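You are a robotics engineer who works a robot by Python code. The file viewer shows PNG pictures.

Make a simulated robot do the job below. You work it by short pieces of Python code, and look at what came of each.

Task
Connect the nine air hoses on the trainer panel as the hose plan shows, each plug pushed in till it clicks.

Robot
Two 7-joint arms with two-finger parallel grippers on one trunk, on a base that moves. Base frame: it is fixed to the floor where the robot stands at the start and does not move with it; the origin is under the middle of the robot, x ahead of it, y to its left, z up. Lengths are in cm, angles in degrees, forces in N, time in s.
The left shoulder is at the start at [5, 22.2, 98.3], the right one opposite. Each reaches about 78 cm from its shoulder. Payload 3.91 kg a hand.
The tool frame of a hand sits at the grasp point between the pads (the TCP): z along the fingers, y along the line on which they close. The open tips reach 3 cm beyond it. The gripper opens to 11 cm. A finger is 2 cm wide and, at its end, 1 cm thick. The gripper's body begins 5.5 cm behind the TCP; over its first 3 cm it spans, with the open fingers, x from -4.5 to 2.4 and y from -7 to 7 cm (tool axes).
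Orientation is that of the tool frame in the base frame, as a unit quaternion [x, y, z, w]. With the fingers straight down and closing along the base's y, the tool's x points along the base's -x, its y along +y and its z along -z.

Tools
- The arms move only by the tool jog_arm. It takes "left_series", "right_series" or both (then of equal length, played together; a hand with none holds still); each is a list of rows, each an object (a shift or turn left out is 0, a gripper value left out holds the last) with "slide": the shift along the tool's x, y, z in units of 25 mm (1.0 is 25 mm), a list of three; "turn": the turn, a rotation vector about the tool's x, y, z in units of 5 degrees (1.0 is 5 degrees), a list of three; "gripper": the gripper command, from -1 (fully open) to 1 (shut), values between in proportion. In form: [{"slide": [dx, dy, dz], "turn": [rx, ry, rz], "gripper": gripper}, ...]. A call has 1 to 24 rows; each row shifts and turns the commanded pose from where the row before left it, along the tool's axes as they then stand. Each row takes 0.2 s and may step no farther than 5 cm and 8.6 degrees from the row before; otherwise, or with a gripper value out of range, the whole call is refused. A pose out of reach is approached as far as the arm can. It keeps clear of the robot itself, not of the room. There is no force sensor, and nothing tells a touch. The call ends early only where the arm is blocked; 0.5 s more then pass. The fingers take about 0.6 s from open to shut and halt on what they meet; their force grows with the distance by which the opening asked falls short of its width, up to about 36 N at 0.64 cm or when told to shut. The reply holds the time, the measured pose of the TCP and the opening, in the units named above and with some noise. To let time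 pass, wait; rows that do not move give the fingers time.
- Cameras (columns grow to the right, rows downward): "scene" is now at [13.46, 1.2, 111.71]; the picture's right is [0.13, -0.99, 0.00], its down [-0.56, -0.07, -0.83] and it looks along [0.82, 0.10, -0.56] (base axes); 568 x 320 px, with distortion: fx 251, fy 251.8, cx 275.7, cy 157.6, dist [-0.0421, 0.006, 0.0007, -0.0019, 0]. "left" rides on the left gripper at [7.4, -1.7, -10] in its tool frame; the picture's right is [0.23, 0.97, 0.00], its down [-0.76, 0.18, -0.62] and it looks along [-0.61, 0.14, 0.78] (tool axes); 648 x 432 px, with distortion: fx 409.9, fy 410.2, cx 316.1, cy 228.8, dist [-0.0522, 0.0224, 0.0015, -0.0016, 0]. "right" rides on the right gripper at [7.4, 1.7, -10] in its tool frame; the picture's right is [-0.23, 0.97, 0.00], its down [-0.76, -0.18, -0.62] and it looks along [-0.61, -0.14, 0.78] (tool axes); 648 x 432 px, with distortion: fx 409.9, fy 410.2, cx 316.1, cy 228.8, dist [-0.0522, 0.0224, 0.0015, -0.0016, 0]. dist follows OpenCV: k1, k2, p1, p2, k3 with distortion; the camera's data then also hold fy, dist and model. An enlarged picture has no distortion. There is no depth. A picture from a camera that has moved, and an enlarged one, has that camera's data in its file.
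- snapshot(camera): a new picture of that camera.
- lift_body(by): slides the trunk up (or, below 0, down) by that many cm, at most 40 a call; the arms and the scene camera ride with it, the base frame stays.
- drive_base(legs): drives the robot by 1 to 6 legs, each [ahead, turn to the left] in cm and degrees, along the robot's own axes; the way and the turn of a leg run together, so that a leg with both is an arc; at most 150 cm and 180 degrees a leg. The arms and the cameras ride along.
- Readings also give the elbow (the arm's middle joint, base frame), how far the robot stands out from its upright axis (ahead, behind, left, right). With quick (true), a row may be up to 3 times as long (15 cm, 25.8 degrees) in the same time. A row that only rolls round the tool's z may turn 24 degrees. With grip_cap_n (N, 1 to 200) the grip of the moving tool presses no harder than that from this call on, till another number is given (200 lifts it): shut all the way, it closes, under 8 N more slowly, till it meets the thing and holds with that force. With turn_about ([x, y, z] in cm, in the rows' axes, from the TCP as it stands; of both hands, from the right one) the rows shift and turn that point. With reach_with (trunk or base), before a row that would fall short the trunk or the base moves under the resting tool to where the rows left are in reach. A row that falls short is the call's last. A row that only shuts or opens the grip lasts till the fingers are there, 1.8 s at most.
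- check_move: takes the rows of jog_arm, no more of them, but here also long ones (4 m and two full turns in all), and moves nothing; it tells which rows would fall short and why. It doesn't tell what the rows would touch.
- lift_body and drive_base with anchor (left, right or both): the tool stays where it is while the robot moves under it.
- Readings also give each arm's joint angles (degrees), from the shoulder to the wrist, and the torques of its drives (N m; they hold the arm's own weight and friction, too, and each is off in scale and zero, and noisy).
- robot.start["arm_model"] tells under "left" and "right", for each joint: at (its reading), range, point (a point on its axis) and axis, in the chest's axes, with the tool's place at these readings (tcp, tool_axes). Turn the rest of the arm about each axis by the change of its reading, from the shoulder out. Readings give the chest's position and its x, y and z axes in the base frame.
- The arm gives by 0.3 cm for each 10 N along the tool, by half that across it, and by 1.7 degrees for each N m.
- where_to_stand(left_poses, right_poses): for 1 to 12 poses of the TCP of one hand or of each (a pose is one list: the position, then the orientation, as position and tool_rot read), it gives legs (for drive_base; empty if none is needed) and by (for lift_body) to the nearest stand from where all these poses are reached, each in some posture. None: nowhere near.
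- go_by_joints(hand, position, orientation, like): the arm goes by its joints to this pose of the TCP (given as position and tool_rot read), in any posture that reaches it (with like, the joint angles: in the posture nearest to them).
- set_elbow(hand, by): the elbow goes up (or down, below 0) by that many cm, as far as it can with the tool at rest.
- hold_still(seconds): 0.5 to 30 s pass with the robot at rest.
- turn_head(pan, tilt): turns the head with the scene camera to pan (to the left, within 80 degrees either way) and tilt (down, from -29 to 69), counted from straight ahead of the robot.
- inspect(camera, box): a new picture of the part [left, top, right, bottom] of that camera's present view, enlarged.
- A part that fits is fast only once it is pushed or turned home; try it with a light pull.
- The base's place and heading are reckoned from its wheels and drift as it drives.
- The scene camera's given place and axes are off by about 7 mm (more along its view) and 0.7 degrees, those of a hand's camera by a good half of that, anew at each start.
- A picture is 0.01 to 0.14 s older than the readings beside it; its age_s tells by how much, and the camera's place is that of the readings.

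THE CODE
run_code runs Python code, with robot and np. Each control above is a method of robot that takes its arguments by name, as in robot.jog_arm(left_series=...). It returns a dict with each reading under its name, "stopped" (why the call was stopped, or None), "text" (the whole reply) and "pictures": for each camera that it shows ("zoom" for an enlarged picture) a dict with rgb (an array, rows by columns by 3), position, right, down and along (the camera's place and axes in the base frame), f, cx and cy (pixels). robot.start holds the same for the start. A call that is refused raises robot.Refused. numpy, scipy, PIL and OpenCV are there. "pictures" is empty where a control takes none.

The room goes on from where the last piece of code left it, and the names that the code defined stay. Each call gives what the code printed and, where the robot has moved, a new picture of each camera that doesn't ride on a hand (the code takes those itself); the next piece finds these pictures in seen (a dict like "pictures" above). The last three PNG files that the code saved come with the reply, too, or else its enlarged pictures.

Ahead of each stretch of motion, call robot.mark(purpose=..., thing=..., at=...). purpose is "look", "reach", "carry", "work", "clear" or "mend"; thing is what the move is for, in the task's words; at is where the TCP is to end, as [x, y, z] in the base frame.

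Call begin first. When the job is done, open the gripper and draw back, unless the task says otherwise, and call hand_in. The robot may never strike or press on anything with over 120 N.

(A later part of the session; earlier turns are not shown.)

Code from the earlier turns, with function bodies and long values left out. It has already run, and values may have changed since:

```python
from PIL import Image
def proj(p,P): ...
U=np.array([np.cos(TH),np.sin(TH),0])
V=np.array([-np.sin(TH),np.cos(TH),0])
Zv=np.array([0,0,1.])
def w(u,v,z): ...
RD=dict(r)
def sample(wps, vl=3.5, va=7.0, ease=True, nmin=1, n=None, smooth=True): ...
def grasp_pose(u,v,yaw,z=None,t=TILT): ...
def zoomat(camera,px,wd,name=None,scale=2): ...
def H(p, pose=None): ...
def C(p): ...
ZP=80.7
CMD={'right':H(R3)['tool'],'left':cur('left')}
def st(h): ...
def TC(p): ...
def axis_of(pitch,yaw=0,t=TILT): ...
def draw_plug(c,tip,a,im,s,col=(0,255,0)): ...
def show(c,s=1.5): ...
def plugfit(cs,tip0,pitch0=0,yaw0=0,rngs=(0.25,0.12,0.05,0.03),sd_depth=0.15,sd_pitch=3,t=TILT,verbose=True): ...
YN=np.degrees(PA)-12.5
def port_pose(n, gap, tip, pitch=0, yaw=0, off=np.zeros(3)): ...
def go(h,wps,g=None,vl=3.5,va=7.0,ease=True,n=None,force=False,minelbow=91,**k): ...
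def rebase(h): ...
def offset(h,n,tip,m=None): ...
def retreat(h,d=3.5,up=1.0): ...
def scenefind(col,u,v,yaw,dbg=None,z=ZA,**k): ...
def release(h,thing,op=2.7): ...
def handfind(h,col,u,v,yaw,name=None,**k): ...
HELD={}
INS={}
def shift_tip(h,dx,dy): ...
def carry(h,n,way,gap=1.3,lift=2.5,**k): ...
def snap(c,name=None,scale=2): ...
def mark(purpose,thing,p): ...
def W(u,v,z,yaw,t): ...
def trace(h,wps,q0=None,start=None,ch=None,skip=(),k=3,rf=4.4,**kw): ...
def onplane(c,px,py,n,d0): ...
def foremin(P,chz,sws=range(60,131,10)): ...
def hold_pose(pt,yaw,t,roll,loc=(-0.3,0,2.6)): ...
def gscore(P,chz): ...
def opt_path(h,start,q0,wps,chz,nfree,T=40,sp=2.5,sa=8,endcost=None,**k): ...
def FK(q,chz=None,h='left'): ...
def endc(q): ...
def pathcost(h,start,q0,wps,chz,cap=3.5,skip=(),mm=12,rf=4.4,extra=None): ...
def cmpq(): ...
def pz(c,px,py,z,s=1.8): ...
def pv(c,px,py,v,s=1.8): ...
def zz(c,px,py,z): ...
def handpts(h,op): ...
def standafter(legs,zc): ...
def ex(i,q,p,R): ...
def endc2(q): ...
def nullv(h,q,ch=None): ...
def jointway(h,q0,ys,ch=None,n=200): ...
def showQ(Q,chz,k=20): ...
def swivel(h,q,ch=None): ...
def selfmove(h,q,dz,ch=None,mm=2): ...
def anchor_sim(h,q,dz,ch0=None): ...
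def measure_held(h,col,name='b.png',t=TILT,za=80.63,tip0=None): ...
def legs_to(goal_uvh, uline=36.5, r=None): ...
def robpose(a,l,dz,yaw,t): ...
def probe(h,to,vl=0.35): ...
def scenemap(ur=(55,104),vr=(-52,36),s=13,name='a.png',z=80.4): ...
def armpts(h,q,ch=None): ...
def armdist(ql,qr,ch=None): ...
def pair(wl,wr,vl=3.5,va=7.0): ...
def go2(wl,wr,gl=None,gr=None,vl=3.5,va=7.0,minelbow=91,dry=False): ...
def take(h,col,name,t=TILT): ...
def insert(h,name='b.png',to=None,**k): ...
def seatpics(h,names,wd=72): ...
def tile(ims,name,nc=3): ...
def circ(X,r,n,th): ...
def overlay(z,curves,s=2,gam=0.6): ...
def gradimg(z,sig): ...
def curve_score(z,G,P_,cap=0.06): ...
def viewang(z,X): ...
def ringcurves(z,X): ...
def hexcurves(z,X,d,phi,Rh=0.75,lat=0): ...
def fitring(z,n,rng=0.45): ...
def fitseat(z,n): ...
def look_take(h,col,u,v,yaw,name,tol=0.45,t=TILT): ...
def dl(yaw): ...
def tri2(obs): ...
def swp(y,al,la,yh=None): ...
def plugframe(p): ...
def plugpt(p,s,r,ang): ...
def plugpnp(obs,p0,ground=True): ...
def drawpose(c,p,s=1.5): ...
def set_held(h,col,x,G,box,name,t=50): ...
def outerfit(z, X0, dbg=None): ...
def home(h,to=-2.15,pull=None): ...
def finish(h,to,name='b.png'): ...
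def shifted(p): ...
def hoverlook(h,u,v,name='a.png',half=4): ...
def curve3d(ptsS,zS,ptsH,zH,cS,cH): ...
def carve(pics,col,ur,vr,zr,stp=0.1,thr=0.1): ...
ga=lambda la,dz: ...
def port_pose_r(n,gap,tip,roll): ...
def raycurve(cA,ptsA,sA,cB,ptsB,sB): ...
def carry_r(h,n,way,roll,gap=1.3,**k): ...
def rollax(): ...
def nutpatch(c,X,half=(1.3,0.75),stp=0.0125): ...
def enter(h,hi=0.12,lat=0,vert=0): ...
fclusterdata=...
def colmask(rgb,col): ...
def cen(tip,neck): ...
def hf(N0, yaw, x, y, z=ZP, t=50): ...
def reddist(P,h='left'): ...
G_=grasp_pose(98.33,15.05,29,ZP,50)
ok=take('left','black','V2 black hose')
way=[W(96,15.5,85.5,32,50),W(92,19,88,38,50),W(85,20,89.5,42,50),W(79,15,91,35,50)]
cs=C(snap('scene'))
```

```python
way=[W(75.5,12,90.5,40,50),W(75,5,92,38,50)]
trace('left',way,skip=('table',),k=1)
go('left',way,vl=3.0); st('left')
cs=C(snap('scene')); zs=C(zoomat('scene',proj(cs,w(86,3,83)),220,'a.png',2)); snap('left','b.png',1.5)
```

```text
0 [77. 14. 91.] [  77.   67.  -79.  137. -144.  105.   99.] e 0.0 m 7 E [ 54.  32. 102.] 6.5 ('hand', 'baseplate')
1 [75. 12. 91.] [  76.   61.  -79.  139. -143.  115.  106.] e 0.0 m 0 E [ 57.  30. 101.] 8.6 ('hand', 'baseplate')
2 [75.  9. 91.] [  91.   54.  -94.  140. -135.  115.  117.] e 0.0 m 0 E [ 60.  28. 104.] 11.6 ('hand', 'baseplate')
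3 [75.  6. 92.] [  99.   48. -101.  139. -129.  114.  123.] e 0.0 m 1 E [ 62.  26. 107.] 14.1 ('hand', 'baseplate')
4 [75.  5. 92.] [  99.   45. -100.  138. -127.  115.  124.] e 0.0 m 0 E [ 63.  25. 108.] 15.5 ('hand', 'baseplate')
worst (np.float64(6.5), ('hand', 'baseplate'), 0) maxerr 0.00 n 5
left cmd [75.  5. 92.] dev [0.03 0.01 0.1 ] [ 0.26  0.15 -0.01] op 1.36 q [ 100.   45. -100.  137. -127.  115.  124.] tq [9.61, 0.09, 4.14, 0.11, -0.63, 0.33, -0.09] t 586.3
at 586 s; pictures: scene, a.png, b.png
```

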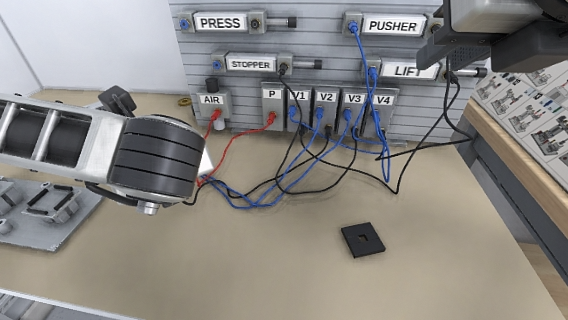

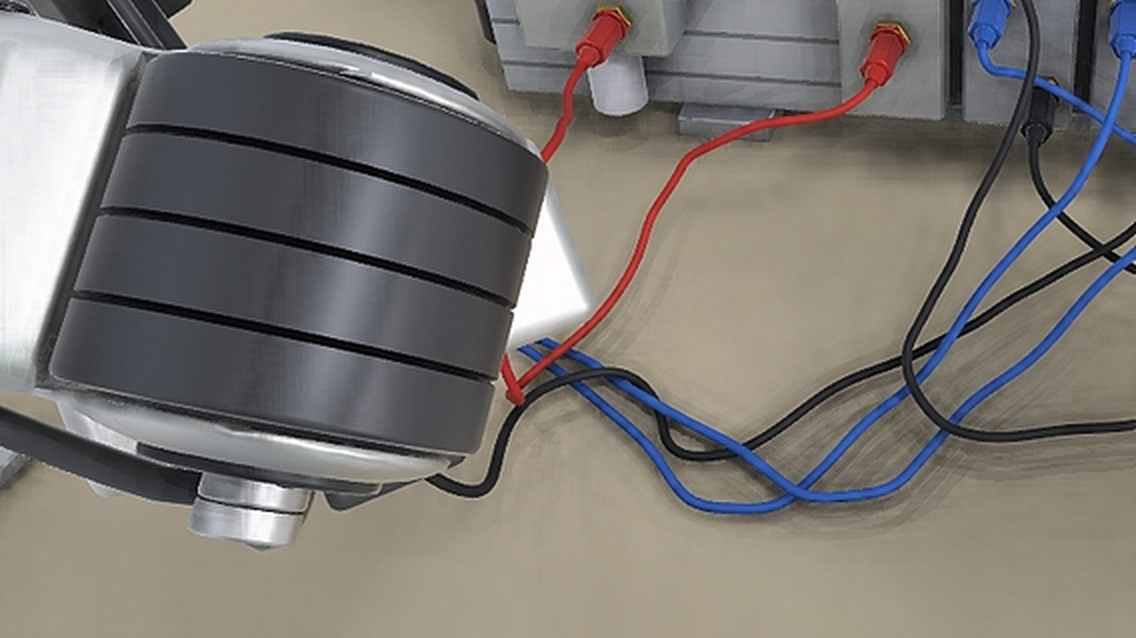

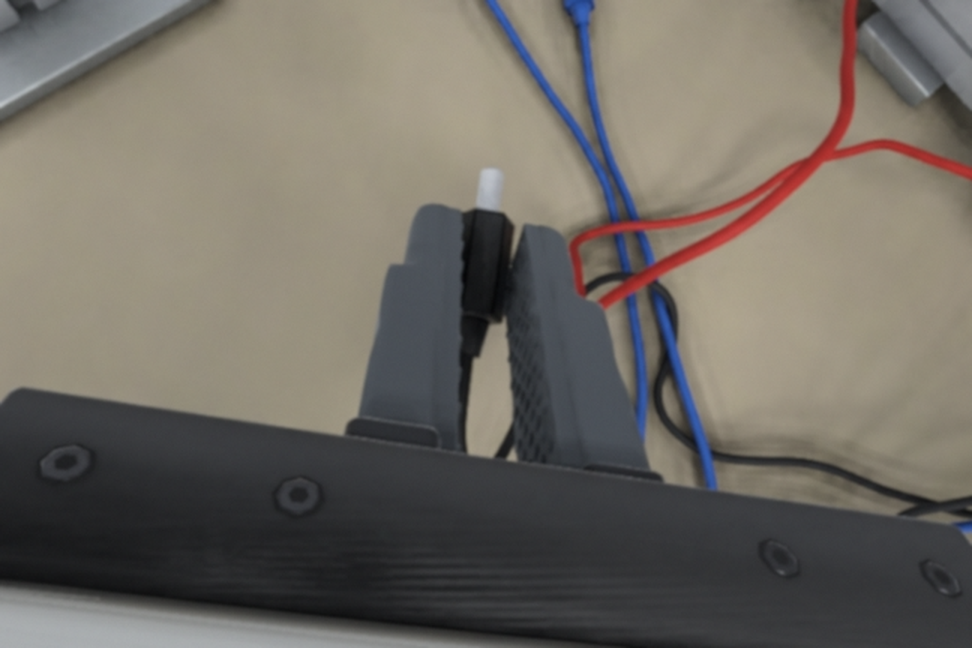

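```python
way=[W(77.5,-1.5,97,18,50),W(83,-5,106,2,50),W(90,-5.1,109.4,YN,50)]
trace('left',way+[port_pose('press_k',1.3,HELD['left']['tip'])],skip=('table',),k=2)
ok=carry('left','press_k',way,lift=0,vl=3.0); print(ok)
cs=C(snap('scene')); zs=C(zoomat('scene',proj(cs,w(88,0,86)),260,'b.png',2))
```

```text
1 [76.  1. 94.] [ 103.   41.  -96.  136. -125.  110.  117.] e 0.0 m 4 E [ 64.  23. 109.] 19.2 ('fore', 'baseplate')
3 [78. -2. 99.] [ 107.   40.  -92.  132. -122.  102.  102.] e 0.0 m 12 E [ 64.  23. 111.] 18.6 ('hand', 'stopper')
5 [ 82.  -5. 105.] [ 112.   40.  -86.  121. -116.   93.   85.] e 0.0 m 21 E [ 63.  22. 113.] 15.2 ('hand', 'press')
7 [ 88.  -5. 109.] [ 113.   37.  -84.  106. -114.   85.   69.] e 0.0 m 29 E [ 64.  21. 114.] 9.6 ('hand', 'press')
9 [ 94.  -5. 109.] [ 111.   33.  -85.   92. -114.   79.   59.] e 0.0 m 36 E [ 65.  19. 113.] 3.6 ('hand', 'press')
10 [ 95.  -5. 109.] [ 110.   31.  -85.   88. -115.   77.   57.] e 0.0 m 37 E [ 65.  19. 113.] 2.3 ('hand', 'press')
worst (np.float64(2.3), ('hand', 'press'), 10) maxerr 0.00 n 11
left cmd [ 94.89  -5.09 109.36] dev [0.05 0.01 0.01] [ 0.37 -0.01 -0.28] op 1.36 q [ 115.   32.  -93.   89. -111.   73.   60.] tq [12.67, -0.23, 5.09, -1.76, -0.8, -0.48, -0.1] t 589.0
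slip px -7 0 score 0.74
press_k gap/lat/vert [ 1.1  -0.31  0.14] port diff [-0.22 -0.09  0.13] rms 0.004 n 90
True
at 589 s; pictures: scene, c.png, a.png, b.png
```

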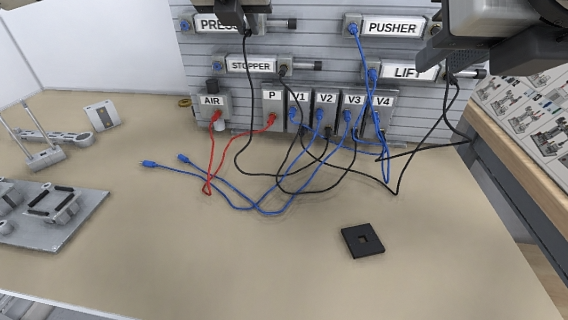

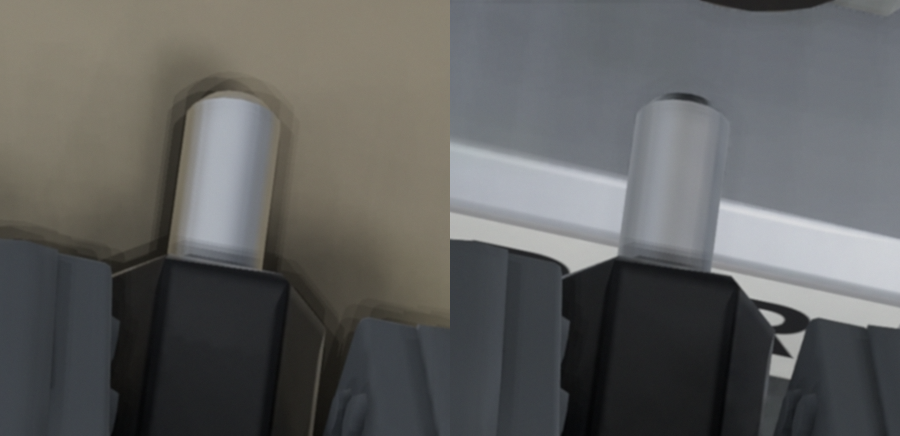

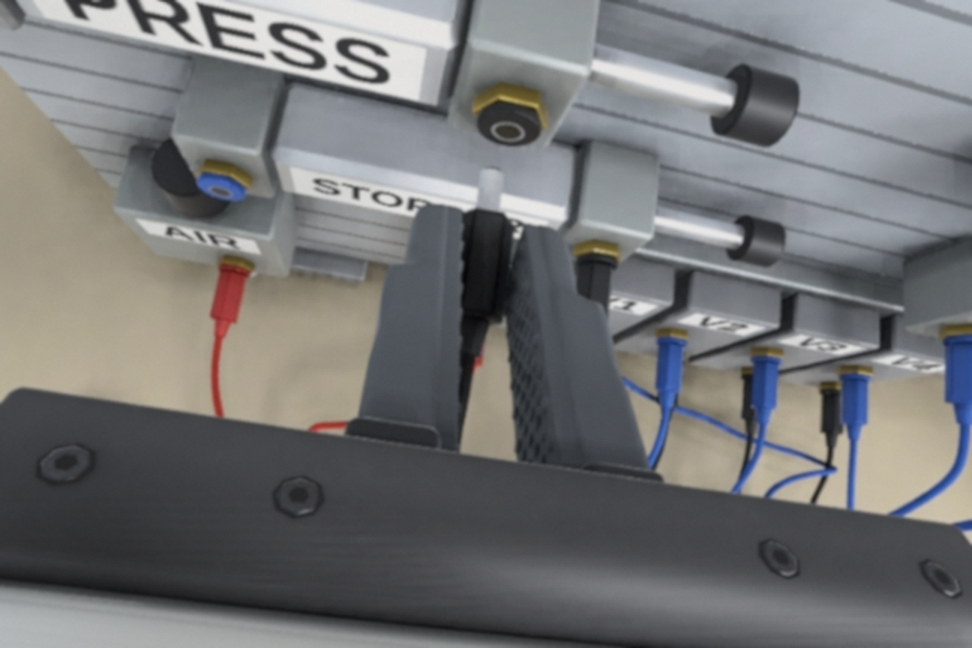

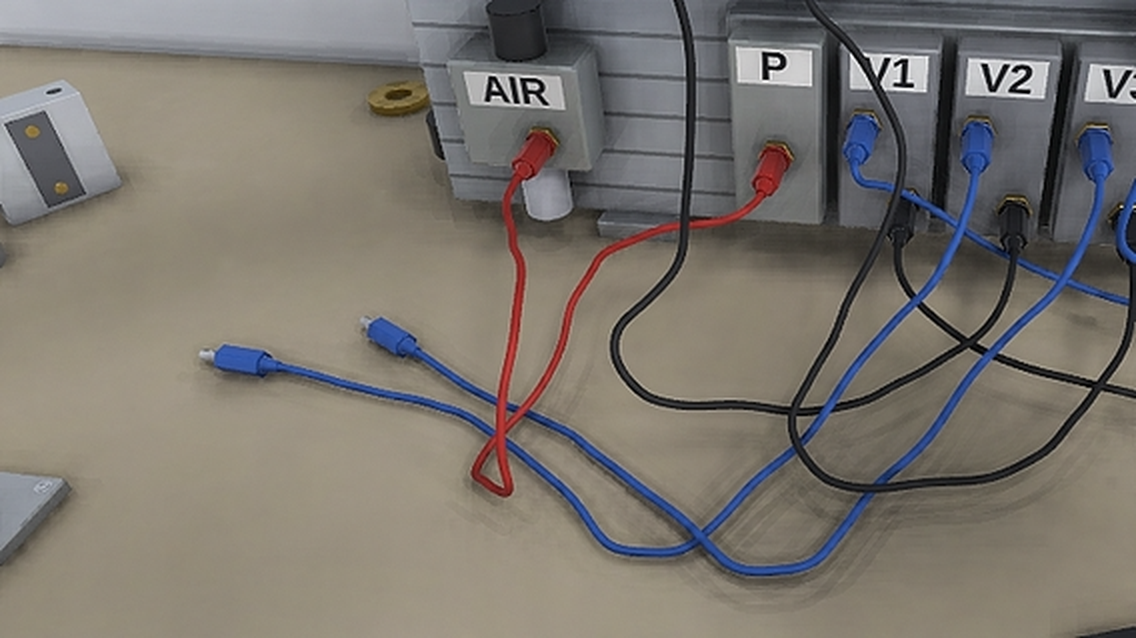

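```python
print(HELD['left']['tip'])
shift_tip('left',14,0); print(HELD['left']['tip'])
Hd=HELD['left']; cg=TC(Hd['G2']); t0=Hd['tip']-0.1*Hd['los']
x=plugfit([cg],t0,sd_pitch=0.5,rngs=(0.05,0.03,0.02),sd_depth=0.1,t=50)
im=show(cg,1.5); draw_plug(cg,x[:3],axis_of(x[3],x[4],50),im,1.5); Image.fromarray(im).save('b.png'); print(x[:3]+0.1*Hd['los'])
o,m=offset('left','press_k',Hd['tip']); INS['left']=dict(n='press_k',o=o,m=m,start=CMD['left'],tq=RD['left_joint torques'])
```

```text
[ 1.24 -0.14  4.81]
[ 1.26 -0.05  4.81]
plug tip [ 1.24 -0.06  4.72] pitch -0.0 yaw -0.9 depth shift 0.02 med res 0.32 outl 0 / 27
[ 1.2  -0.04  4.81]
press_k gap/lat/vert [ 1.09 -0.22  0.12] port diff [-0.22 -0.09  0.13] rms 0.004 n 90
at 589 s; pictures: b.png
```

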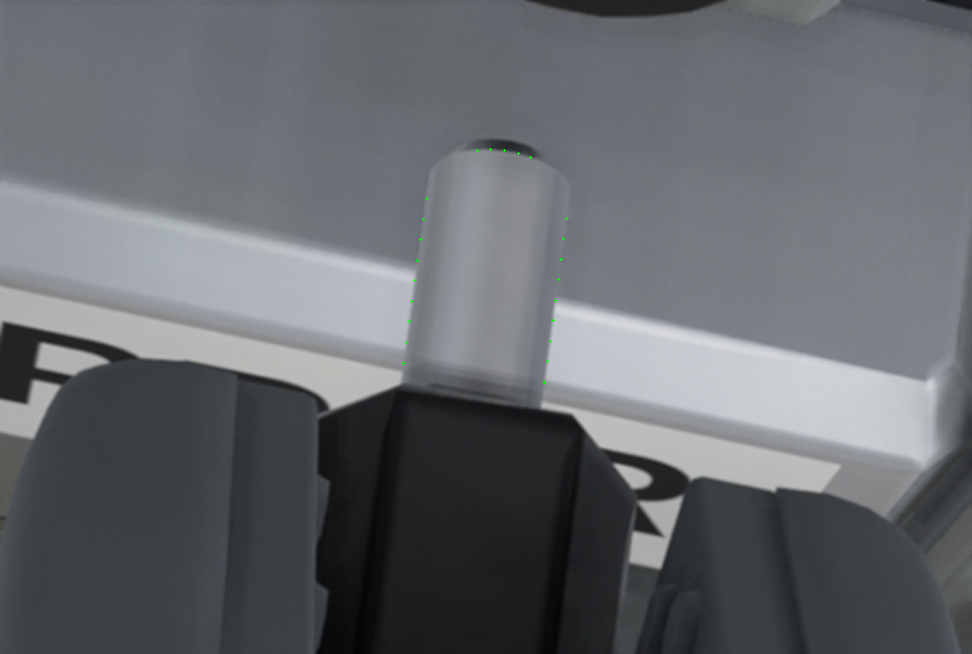

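```python
ok=insert('left'); st('left')
```

```text
enter: gap -0.42 lat 0.00 match 0.99 F [ 2.61 -0.32 -0.58]
home: gap -1.300 match 0.97 F [15.75 -1.41  1.71]
pull: gap -1.312 match 0.97 F [-4.23 -0.42 -1.05]
SEATED
left cmd [ 97.    -5.42 109.48] dev [ 0.38 -0.04  0.08] [ 0.35  0.4  -0.31] op 1.36 q [ 114.   29.  -93.   82. -111.   71.   56.] tq [13.01, -0.23, 4.28, -0.26, -0.11, -0.22, -0.04] t 592.9
at 593 s; pictures: scene, b.png
```

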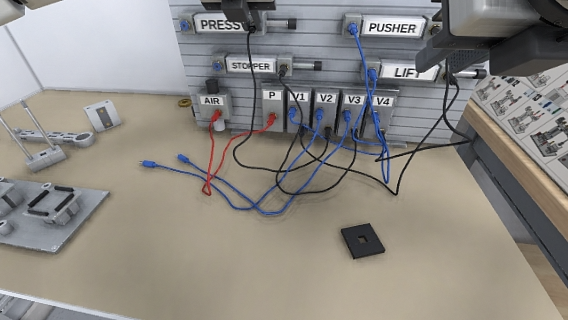

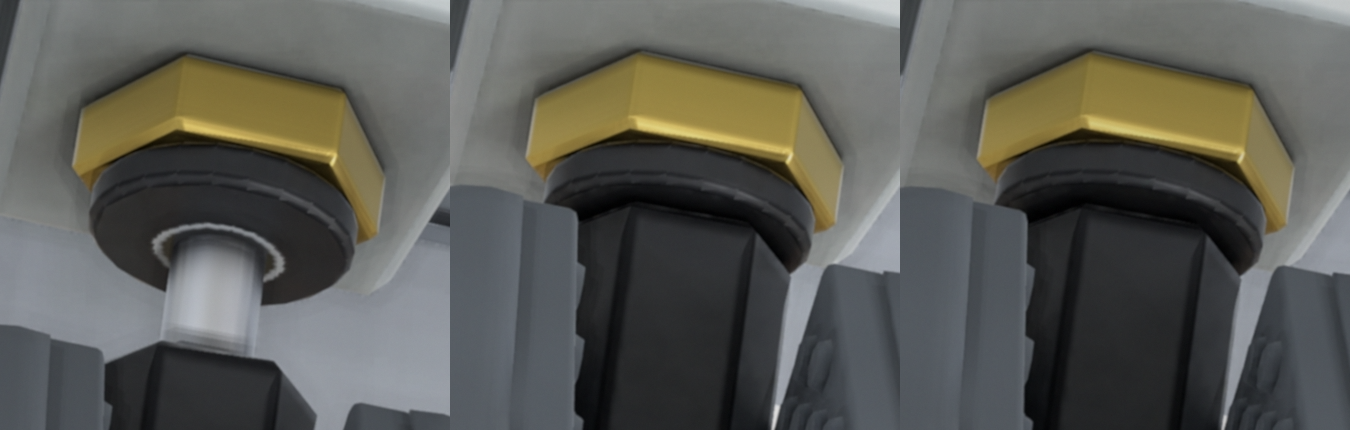

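```python
release('left','V2 black hose',2.9)
o=seatpics('left',['press_k']); d,phi,sc,im=fitseat(o[0][1],'press_k'); print(d,phi,sc); Image.fromarray(im).save('b.png')
scenemap((72,106),(-28,28),20,'a.png')
cr=H(snap('right','c.png',1.5))
```

```text
0.12200000000000004 33.0 0.8539382419855408
at 593 s; pictures: scene, b.png, a.png, c.png
```

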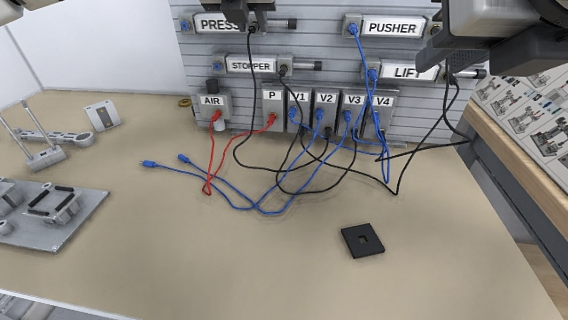

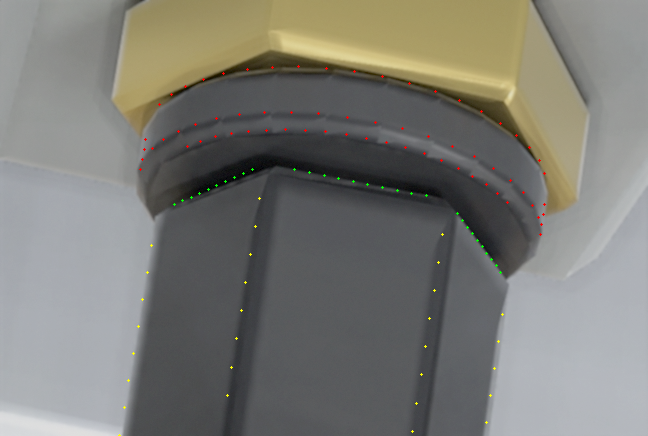

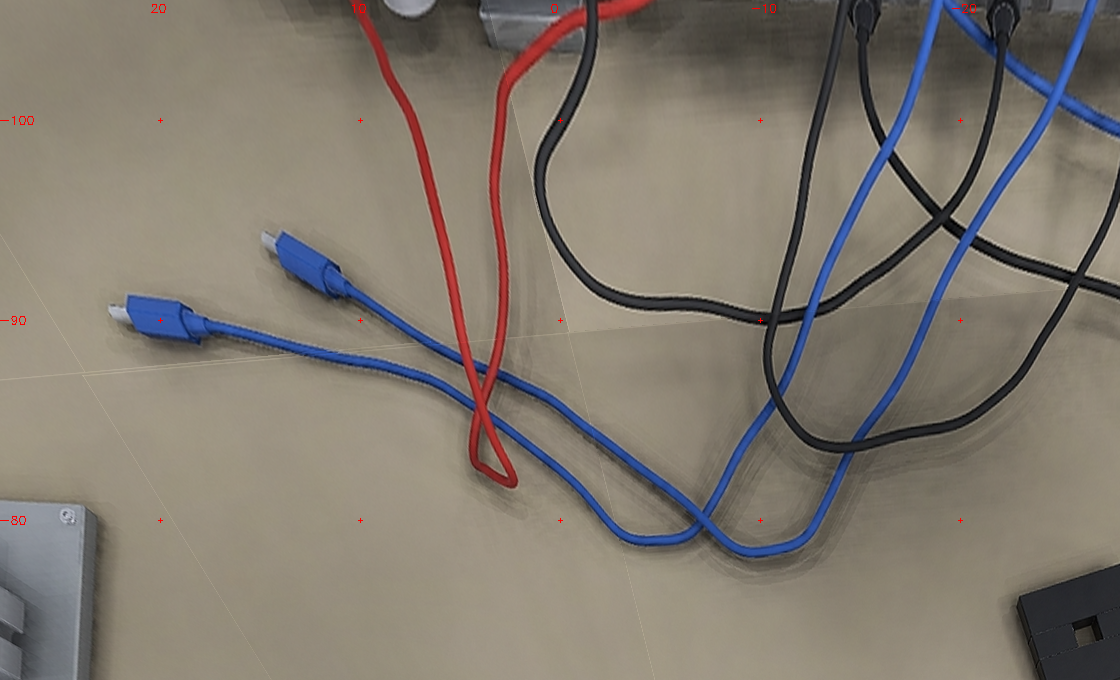

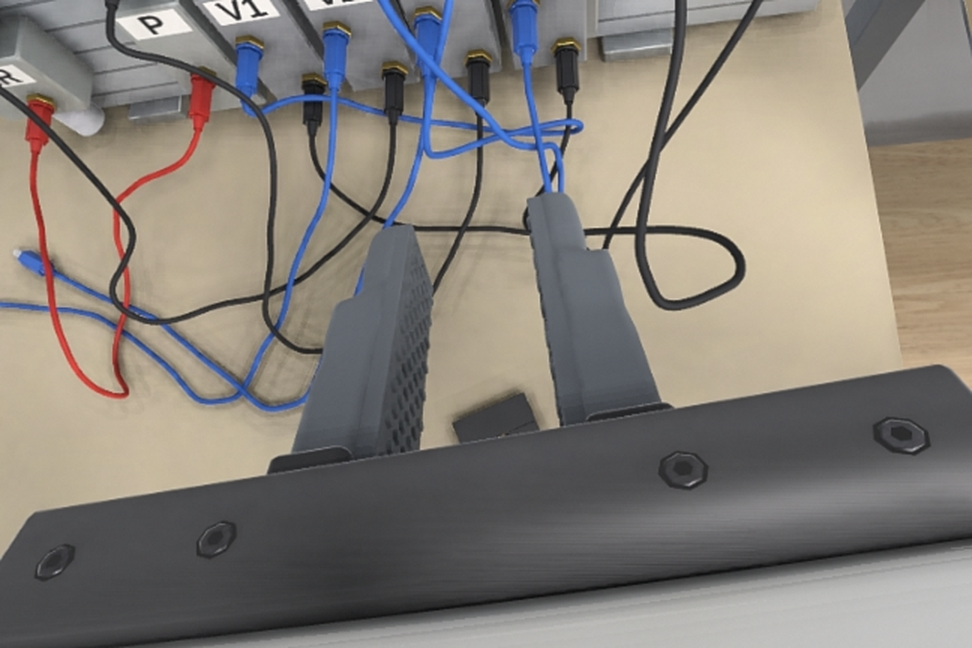

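```python
cs=C(snap('scene')); zs=C(zoomat('scene',proj(cs,w(88,6,83)),170,'a.png',1.8))
zr=H(zoomat('right',(60,190),200,'b.png',1.5))
g,S=carve([cr,zs],'red',(76,100),(-8,12),(80,92),0.15)
m=(S>0.06); P=g[m]; print(len(P))
for u0 in np.arange(76,98,1.0):
    Q=P[(P[:,0]>=u0)&(P[:,0]<u0+0.5)]
    if len(Q)==0: continue
    lab=fclusterdata(Q,0.6,criterion='distance') if len(Q)>1 else np.ones(1)
    print(u0,[ (Q[lab==l].mean(0).round(1).tolist(),int((lab==l).sum())) for l in np.unique(lab)])
print(scenefind('b',92.8,12.6,55)); print(scenefind('b',90.1,20,83))
```

```text
11608
80.0 [([80.2, 0.8, 85.5], 432)]
81.0 [([81.3, 2.2, 82.0], 68), ([81.2, -2.4, 91.7], 8), ([81.3, 0.9, 87.7], 58)]
82.0 [([82.2, 0.7, 88.8], 65), ([82.2, 2.3, 82.5], 43), ([82.2, 3.6, 80.8], 34)]
83.0 [([83.2, 0.8, 89.3], 43), ([83.2, 3.5, 81.4], 108)]
84.0 [([84.3, 0.9, 89.7], 37), ([84.3, 3.2, 81.8], 204)]
85.0 [([85.2, 2.9, 81.8], 283), ([85.3, 1.1, 89.8], 43)]
86.0 [([86.2, 1.4, 89.7], 28), ([86.2, 2.9, 81.5], 192)]
87.0 [([87.2, 1.8, 89.6], 25), ([87.3, 2.3, 81.9], 86), ([87.4, -5.4, 91.9], 1)]
88.0 [([88.2, -4.8, 91.3], 30), ([88.2, 2.2, 89.3], 29), ([88.2, 2.2, 81.9], 159)]
89.0 [([89.2, -3.9, 90.4], 32), ([89.2, 2.7, 89.2], 25), ([89.2, 2.0, 82.3], 81)]
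90.0 [([90.3, -3.1, 89.5], 38), ([90.2, 3.2, 89.0], 29), ([90.1, 1.9, 82.5], 12), ([90.4, 1.2, 83.9], 2)]
91.0 [([91.3, 3.6, 88.7], 37), ([91.2, -2.2, 88.5], 53), ([91.3, 1.3, 84.1], 108)]
92.0 [([92.2, 4.0, 88.6], 22), ([92.2, 0.4, 85.5], 159)]
93.0 [([93.3, 4.5, 88.4], 31), ([93.2, 0.8, 85.0], 83), ([93.3, -1.2, 87.1], 10), ([93.4, -2.4, 87.7], 1)]
94.0 [([94.2, 4.9, 88.4], 56), ([94.3, 3.1, 90.4], 26), ([94.5, 2.2, 91.3], 1), ([94.3, -1.5, 86.5], 284), ([94.3, -6.4, 88.4], 61), ([94.0, 1.5, 84.1], 1)]
95.0 [([95.2, 4.1, 89.4], 123), ([95.2, -3.7, 86.6], 353)]
96.0 [([96.2, -6.9, 87.4], 137), ([96.3, 1.6, 83.2], 54), ([96.2, 4.4, 89.1], 145)]
97.0 [([97.2, -7.1, 87.1], 206), ([97.2, 2.3, 81.9], 82), ([97.2, 4.7, 88.8], 249)]
(array([92.38, 12.26, 58.  ]), 0.8640077710151672)
(array([89.8 , 19.54, 80.  ]), 0.8618543744087219)
at 593 s; pictures: a.png, b.png
```

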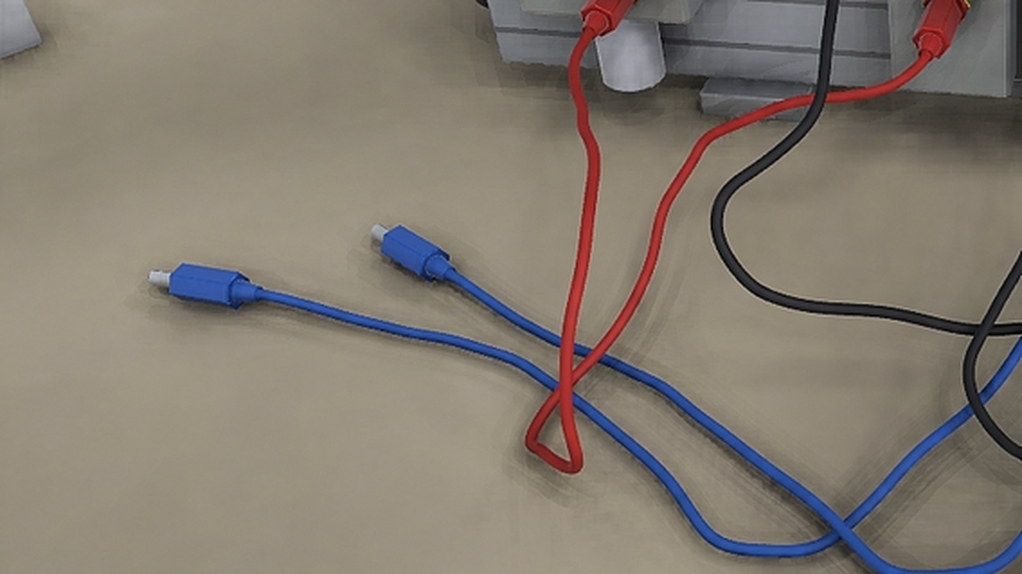

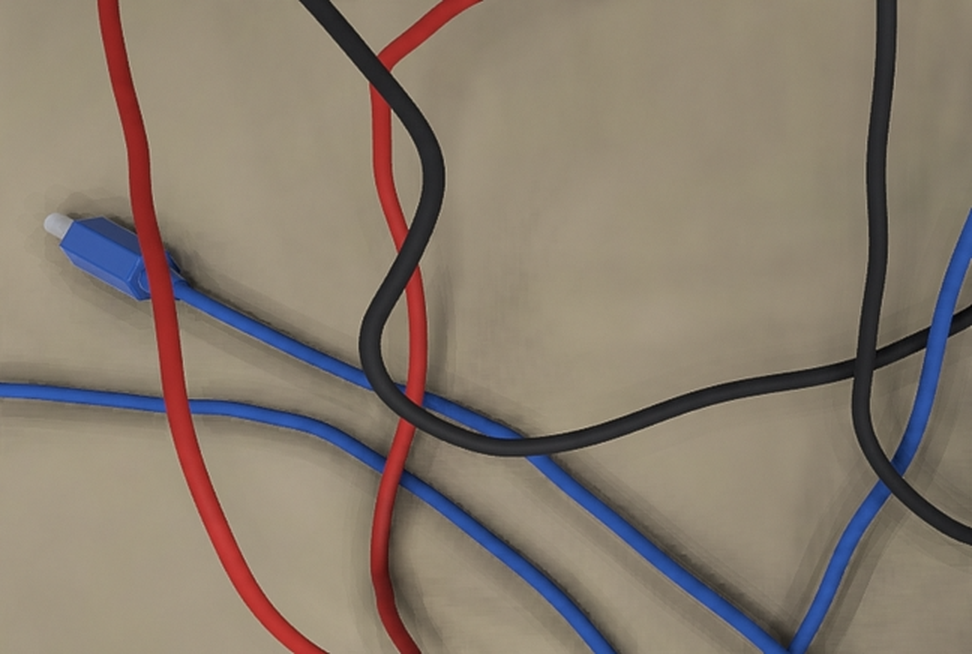

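```python
REDP=np.array([w(*p) for p in [(100.5,5.3,88),(99,5.3,88),(97.5,5.3,88),(96,5.2,88.1),(94.2,4.9,88.4),(92.2,4,88.6),(90.2,3.2,89),(88.2,2.2,89.3),(86.2,1.4,89.7),(84.3,.9,89.7),(82.2,.7,88.8),(80.2,.8,85.5),(81.3,2.2,82)]])
rebase('left')
for y_ in (35,40,43,50): print(y_,reddist(grasp_pose(92.4,12.3,y_,ZP,50)))
G_=grasp_pose(92.35,12.2,42,ZP,50); hov=(G_[0]+2.6*Zv-0.8*G_[1][:,2]+0.8*(-np.sin(np.radians(42))*U+np.cos(np.radians(42))*V),G_[1])
way=[retreat('left',4,1.5),W(89,3,110,5,50),W(86,13,100,25,50),W(88,13.5,90,40,50),hov]
trace('left',way+[G_],skip=('table',),k=2); print([reddist(P_).min() for P_ in sample([CMD['left']]+way)])
```

```text
35 [ 8.5  7.   5.5  4.   2.2  0.9  0.4  0.1 -0.3  1.1  1.9  3.   4.4]
40 [ 7.9  6.4  4.9  3.4  1.6  0.4 -0.2 -0.8 -0.   1.4  2.1  3.1  4.5]
43 [ 7.5  6.   4.5  3.   1.2  0.1 -0.6 -1.3  0.2  1.5  2.2  3.1  4.5]
50 [ 6.6  5.1  3.6  2.1  0.4 -0.6 -1.6 -1.3  0.4  1.7  2.2  3.   4.4]
1 [ 94.  -5. 113.] [ 119.   31.  -90.   86. -107.   77.   56.] e 0.0 m 38 E [ 64.  18. 117.] 4.6 ('hand', 'press')
3 [ 90.  -0. 112.] [ 120.   41.  -92.   99. -109.   81.   63.] e 0.0 m 34 E [ 61.  23. 116.] 7.1 ('hand', 'press')
5 [ 88.   5. 108.] [ 119.   51.  -94.  110. -113.   83.   69.] e 0.0 m 32 E [ 59.  27. 114.] 9.4 ('hand', 'press')
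7 [ 86.  11. 104.] [ 117.   59.  -98.  117. -120.   85.   76.] e 0.0 m 27 E [ 56.  30. 112.] 11.4 ('hand', 'press')
9 [86. 13. 98.] [ 111.   60. -103.  118. -128.   87.   87.] e 0.0 m 25 E [ 56.  30. 110.] 11.7 ('hand', 'airunit')
11 [88. 14. 92.] [ 103.   54. -107.  113. -135.   89.  101.] e 0.0 m 26 E [ 59.  28. 108.] 9.9 ('hand', 'baseplate')
13 [90. 11. 86.] [  96.   44. -109.  104. -138.   89.  109.] e 0.0 m 25 E [ 63.  24. 106.] 7.8 ('hand', 'valves')
15 [91. 11. 83.] [  92.   42. -110.   99. -141.   86.  111.] e 0.0 m 23 E [ 64.  23. 104.] 6.7 ('hand', 'airunit')
worst (np.float64(1.8), ('hand', 'press'), 0) maxerr 0.02 n 16
[np.float64(22.1), np.float64(23.9), np.float64(23.3), np.float64(22.1), np.float64(20.6), np.float64(19.0), np.float64(16.9), np.float64(14.7), np.float64(12.4), np.float64(9.7), np.float64(6.7), np.float64(3.9), np.float64(1.8), np.float64(-0.1), np.float64(-1.1)]
at 593 s; pictures: none, as the robot has not moved
```

```python
mark('reach','V3 blue hose plug',G_[0])
go('left',way); st('left')
zh=hoverlook('left',92.4,12.5,'a.png',4); print(handfind('left','b',92.4,12.3,58)); snap('left','b.png',1.5)
```

```text
left cmd [89.92 11.09 85.86] dev [0.02 0.08 0.15] [-0.12  0.15  0.42] op 2.93 q [  95.   44. -108.  103. -139.   89.  109.] tq [13.24, -0.33, 4.93, 0.06, -0.73, 0.32, -0.06] t 597.6
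(array([92.14, 12.24, 60.  ]), 0.8777807354927063)
at 598 s; pictures: scene, a.png, b.png
```

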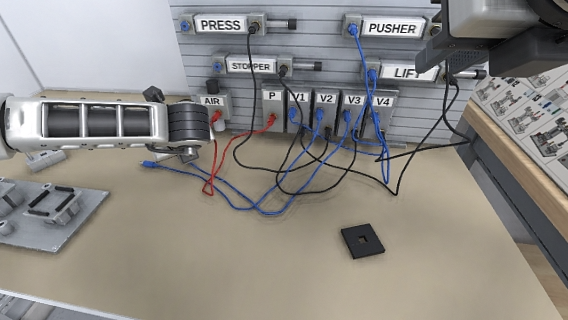

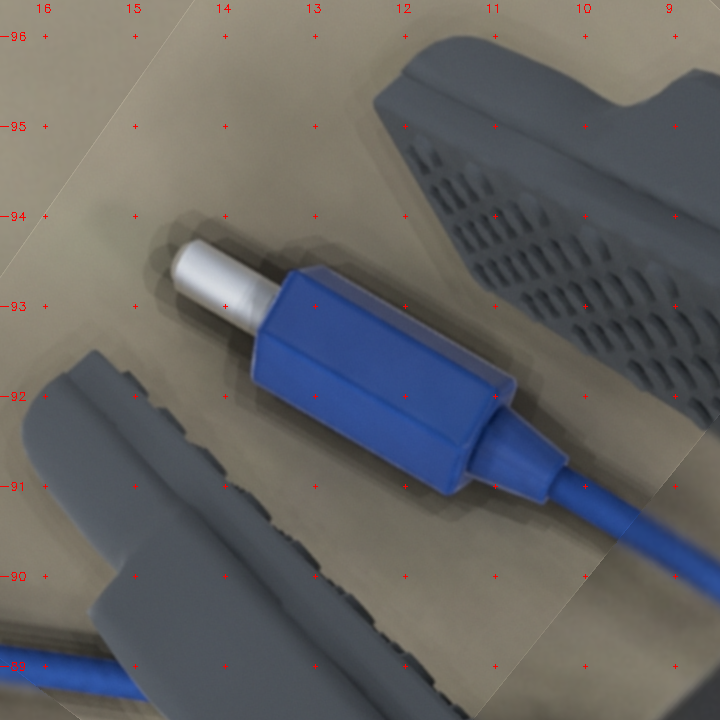

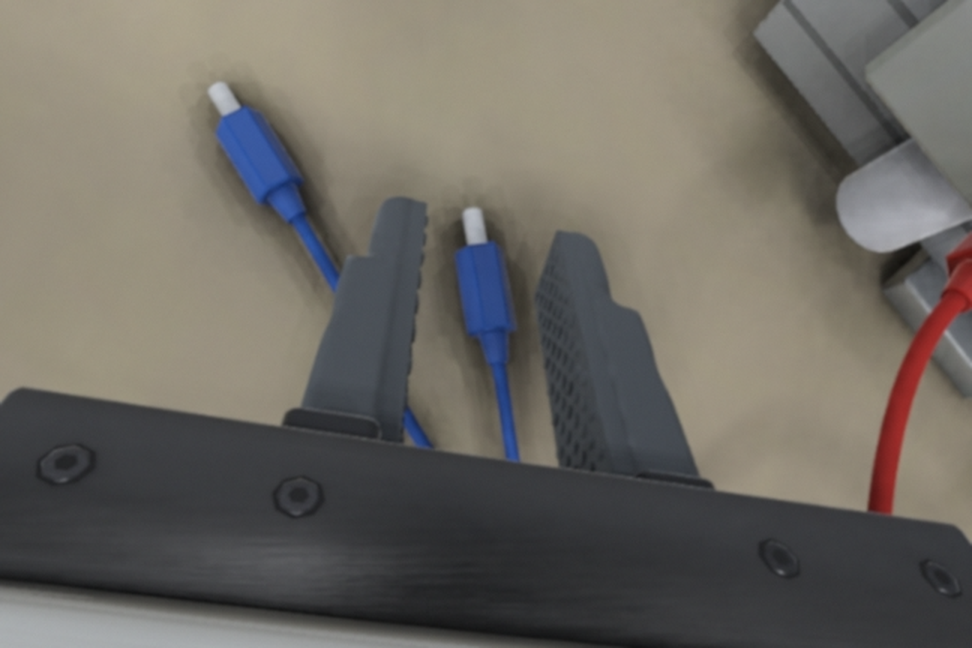

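```python
G_=grasp_pose(92.1,12.15,45,ZP,50)
mark('reach','V3 blue hose plug',G_[0])
go('left',[(G_[0]+1.3*Zv-0.3*G_[1][:,2],G_[1]),G_],vl=1.4); st('left')
ok=look_take('left','b',92.1,12.15,45,'V3 blue hose'); print(ok)
if ok: print(HELD['left']['tip'],HELD['left']['shift'])
snap('left','c.png',1.5)
```

```text
left cmd [90.73 10.78 82.74] dev [0.15 0.02 0.16] [-0.05  0.2   0.29] op 2.93 q [  91.   40. -109.   98. -140.   88.  112.] tq [12.69, 1.12, 4.1, -0.27, -0.79, 0.17, -0.13] t 598.8
found ax 0.08 lat -0.06 dyaw 15 sc 0.82
opening 1.36
plug tip [ 1.19 -0.15  4.99] pitch 0.0 yaw -2.7 depth shift 0.02 med res 0.11 outl 0 / 27
prior [1.1 0.  4.9] z 83.0 82.74
True
[ 1.15 -0.14  5.08] 0.022255137200211512
at 600 s; pictures: scene, a.png, b.png, c.png
```

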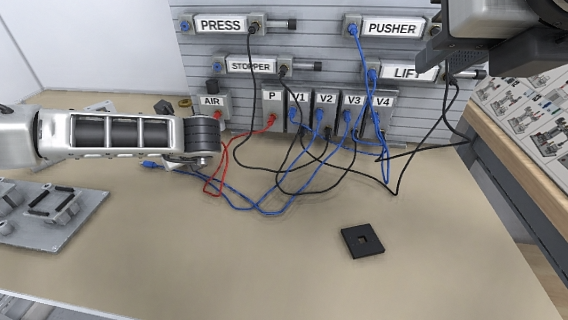

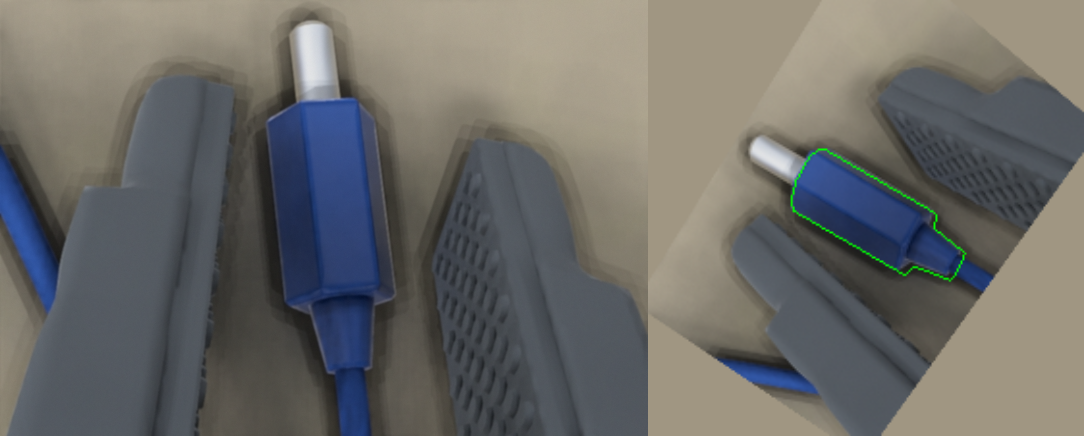

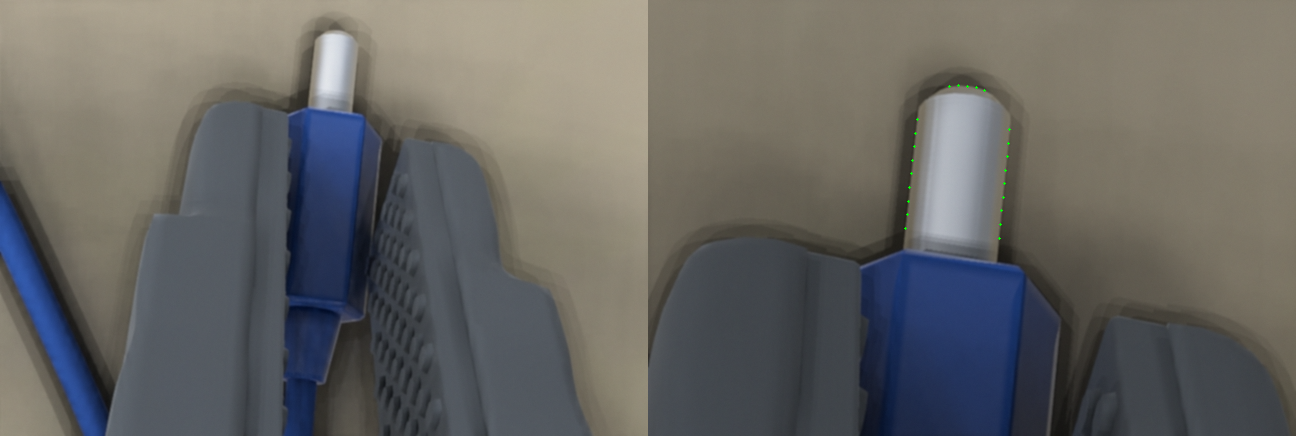

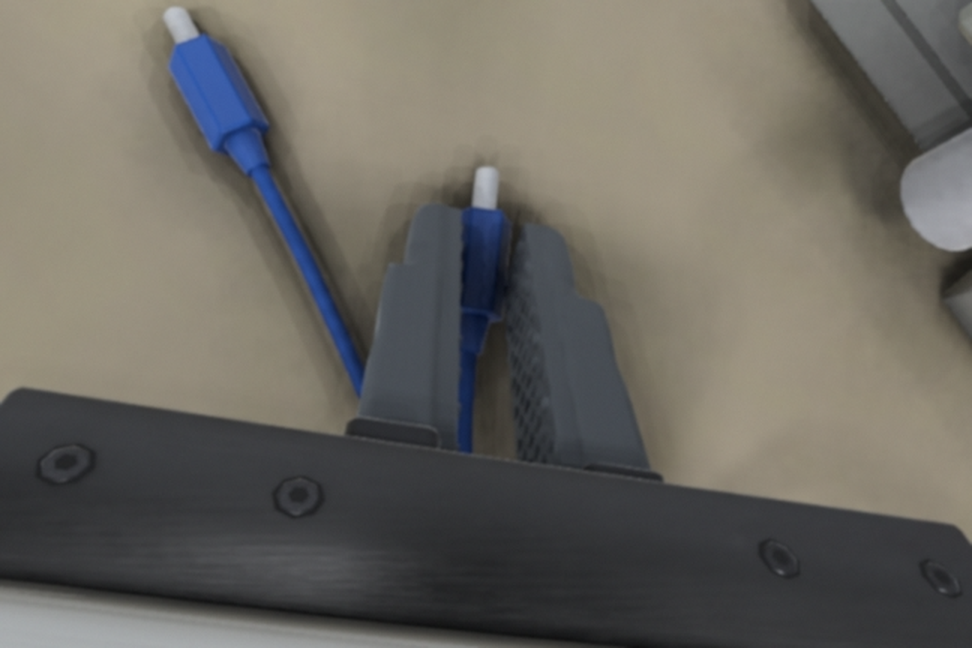

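```python
way=[W(89,12,85.3,45,50),W(81,12,86,42,44),W(74.5,7.5,87,34,35),W(72,0,89,24,32)]
q,_=trace('left',way,skip=('table',),k=1); print([float(reddist(P_).min()) for P_ in sample([CMD['left']]+way)])
way2=[W(75,-2,96,12,42),W(83,1.5,101,0,50),W(89,3.7,101.5,YN,50),port_pose('stop_b',1.3,HELD['left']['tip'])]
trace('left',way2,q0=q,start=way[-1],skip=('table',),k=2);
```

```text
0 [90. 12. 84.] [  93.   43. -109.  101. -139.   90.  112.] e 0.0 m 24 E [ 64.  24. 105.] 7.6 ('hand', 'airunit')
1 [88. 12. 86.] [  94.   48. -108.  108. -138.   91.  112.] e 0.0 m 23 E [ 62.  26. 106.] 9.7 ('hand', 'baseplate')
2 [84. 12. 86.] [  95.   52. -108.  116. -137.   93.  112.] e 0.0 m 21 E [ 61.  27. 106.] 8.2 ('hand', 'baseplate')
3 [81. 12. 86.] [  96.   56. -108.  123. -135.   95.  113.] e 0.0 m 20 E [ 59.  29. 106.] 7.8 ('hand', 'baseplate')
4 [78. 11. 86.] [  97.   59. -107.  130. -132.   95.  113.] e 0.0 m 14 E [ 58.  29. 106.] 9.0 ('hand', 'baseplate')
5 [75.  9. 87.] [  98.   59. -105.  135. -127.   96.  114.] e 0.0 m 8 E [ 58.  29. 106.] 11.1 ('hand', 'baseplate')
6 [74.  6. 87.] [  98.   56. -103.  138. -123.   97.  115.] e 0.0 m 6 E [ 59.  29. 107.] 13.6 ('hand', 'baseplate')
7 [73.  3. 88.] [  99.   52. -101.  139. -119.   98.  116.] e 0.0 m 5 E [ 61.  27. 107.] 16.5 ('hand', 'baseplate')
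8 [72.  1. 89.] [ 100.   47. -100.  139. -116.   99.  117.] e 0.0 m 4 E [ 62.  25. 108.] 17.9 ('fore', 'baseplate')
9 [72. -0. 89.] [ 100.   45.  -99.  139. -115.   99.  118.] e 0.0 m 4 E [ 63.  25. 108.] 18.2 ('fore', 'baseplate')
worst (np.float64(7.6), ('hand', 'airunit'), 0) maxerr 0.00 n 10
[-1.1, -0.1, 1.2, 2.6, 4.6, 6.4, 7.5, 9.4, 11.2, 12.1]
1 [74. -2. 94.] [ 106.   44.  -95.  138. -114.   99.  109.] e 0.0 m 5 E [ 63.  24. 111.] 21.0 ('fore', 'baseplate')
3 [78. -1. 99.] [ 110.   49.  -93.  134. -118.   91.   92.] e 0.0 m 10 E [ 61.  26. 112.] 19.1 ('hand', 'stopper')
5 [ 84.   2. 101.] [ 109.   56.  -93.  124. -121.   77.   73.] e 0.0 m 19 E [ 58.  29. 111.] 13.0 ('hand', 'stopper')
7 [ 91.   4. 102.] [ 107.   53.  -93.  109. -119.   68.   61.] e 0.0 m 35 E [ 60.  28. 110.] 6.3 ('hand', 'stopper')
9 [ 95.   4. 102.] [ 106.   48.  -94.   99. -118.   65.   56.] e 0.0 m 45 E [ 61.  26. 110.] 2.4 ('hand', 'stopper')
worst (np.float64(2.4), ('hand', 'stopper'), 9) maxerr 0.02 n 10
at 600 s; pictures: none, as the robot has not moved
```

```python
mark('carry','V3 blue hose to STOPPER',way2[-1][0])
go('left',way,vl=3.0); st('left')
cs=C(snap('scene')); zs=C(zoomat('scene',proj(cs,w(84,-2,83)),240,'a.png',2)); snap('left','b.png',1.5); snap('right','c.png',1.5)
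```

```text
left cmd [72. -0. 89.] dev [0.12 0.2  0.33] [-0.07  0.11  0.15] op 1.36 q [ 102.   45.  -99.  139. -113.   98.  117.] tq [9.14, 0.21, 3.6, 0.0, -0.59, 0.12, -0.06] t 602.5
at 602 s; pictures: scene, a.png, b.png, c.png
```

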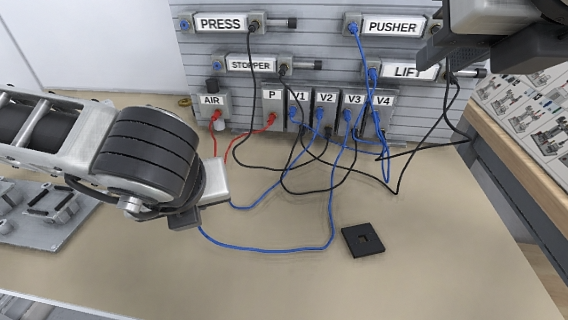

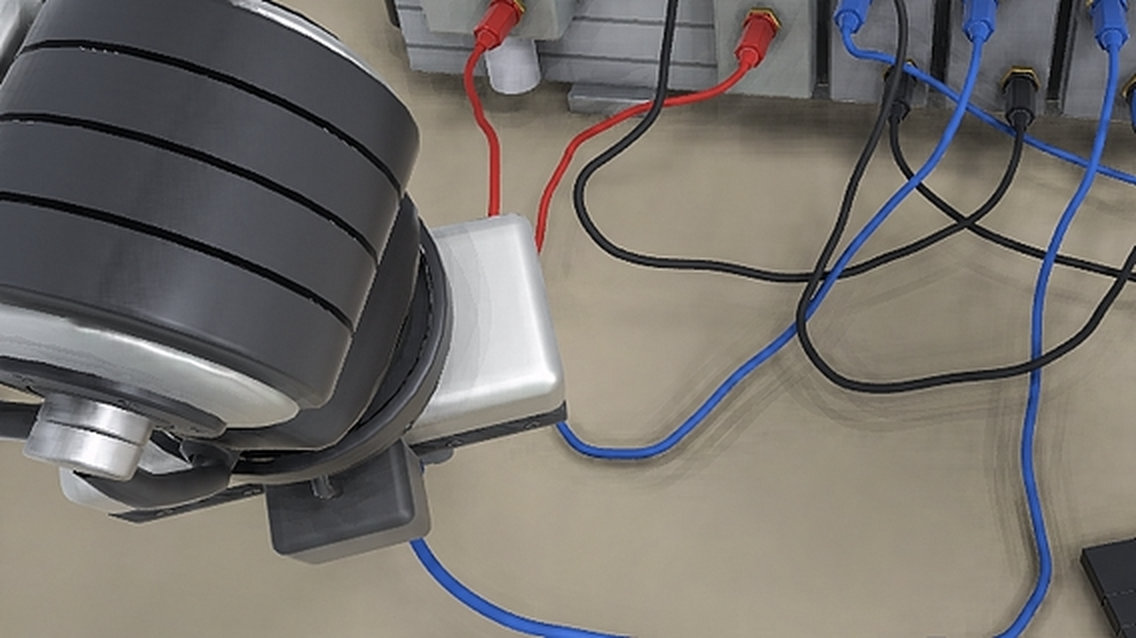

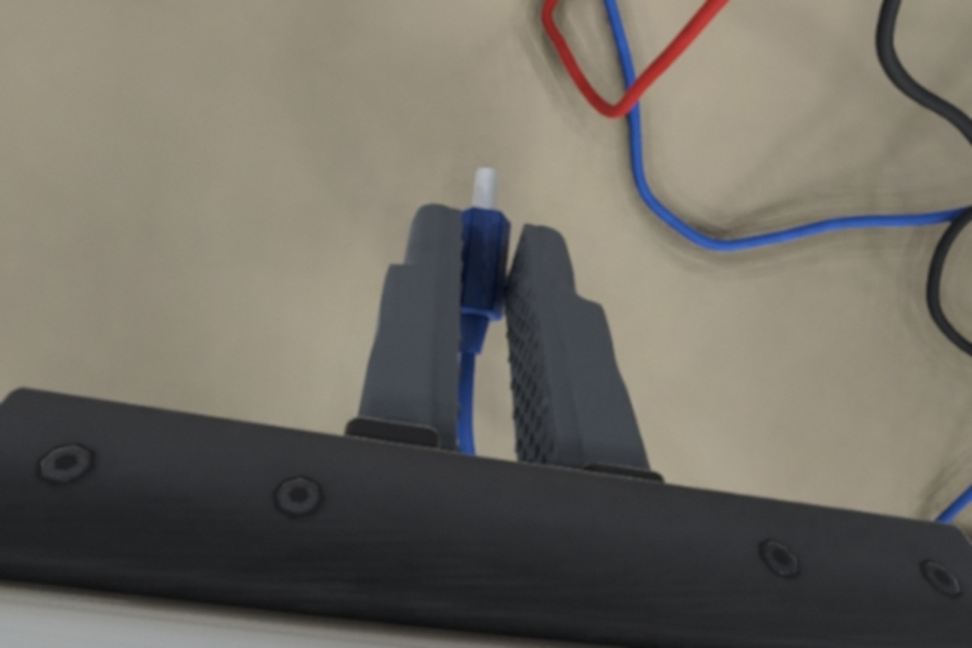

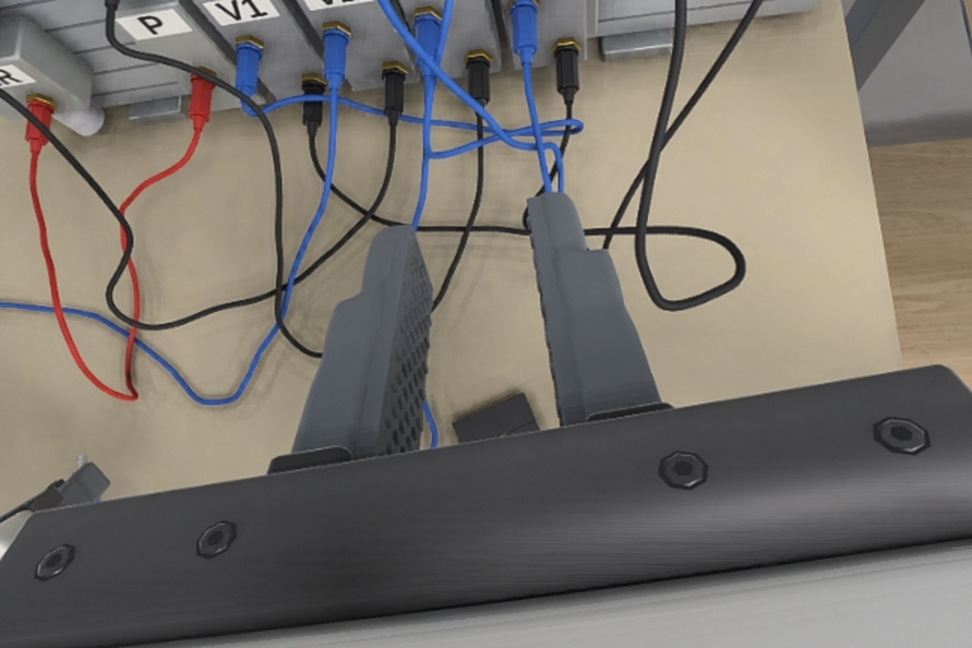

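```python
way2=[W(74.5,0,95.5,12,42),W(82,3,101,0,50),W(89,3.7,101.6,YN,50)]
ok=carry('left','stop_b',way2,lift=0,vl=3.0); print(ok)
cs=C(snap('scene')); zs=C(zoomat('scene',proj(cs,w(88,-4,88)),280,'b.png',2))
```

```text
left cmd [ 95.19   3.76 101.58] dev [0.06 0.02 0.23] [ 0.01  0.09 -0.07] op 1.36 q [ 106.   48.  -94.   98. -118.   64.   56.] tq [13.23, -0.7, 5.65, -0.58, -0.7, -0.35, -0.02] t 605.3
slip px 0 1 score 1.00
stop_b gap/lat/vert [ 0.94 -0.07  0.1 ] port diff [-0.25 -0.07  0.27] rms 0.004 n 90
True
at 605 s; pictures: scene, c.png, a.png, b.png
```

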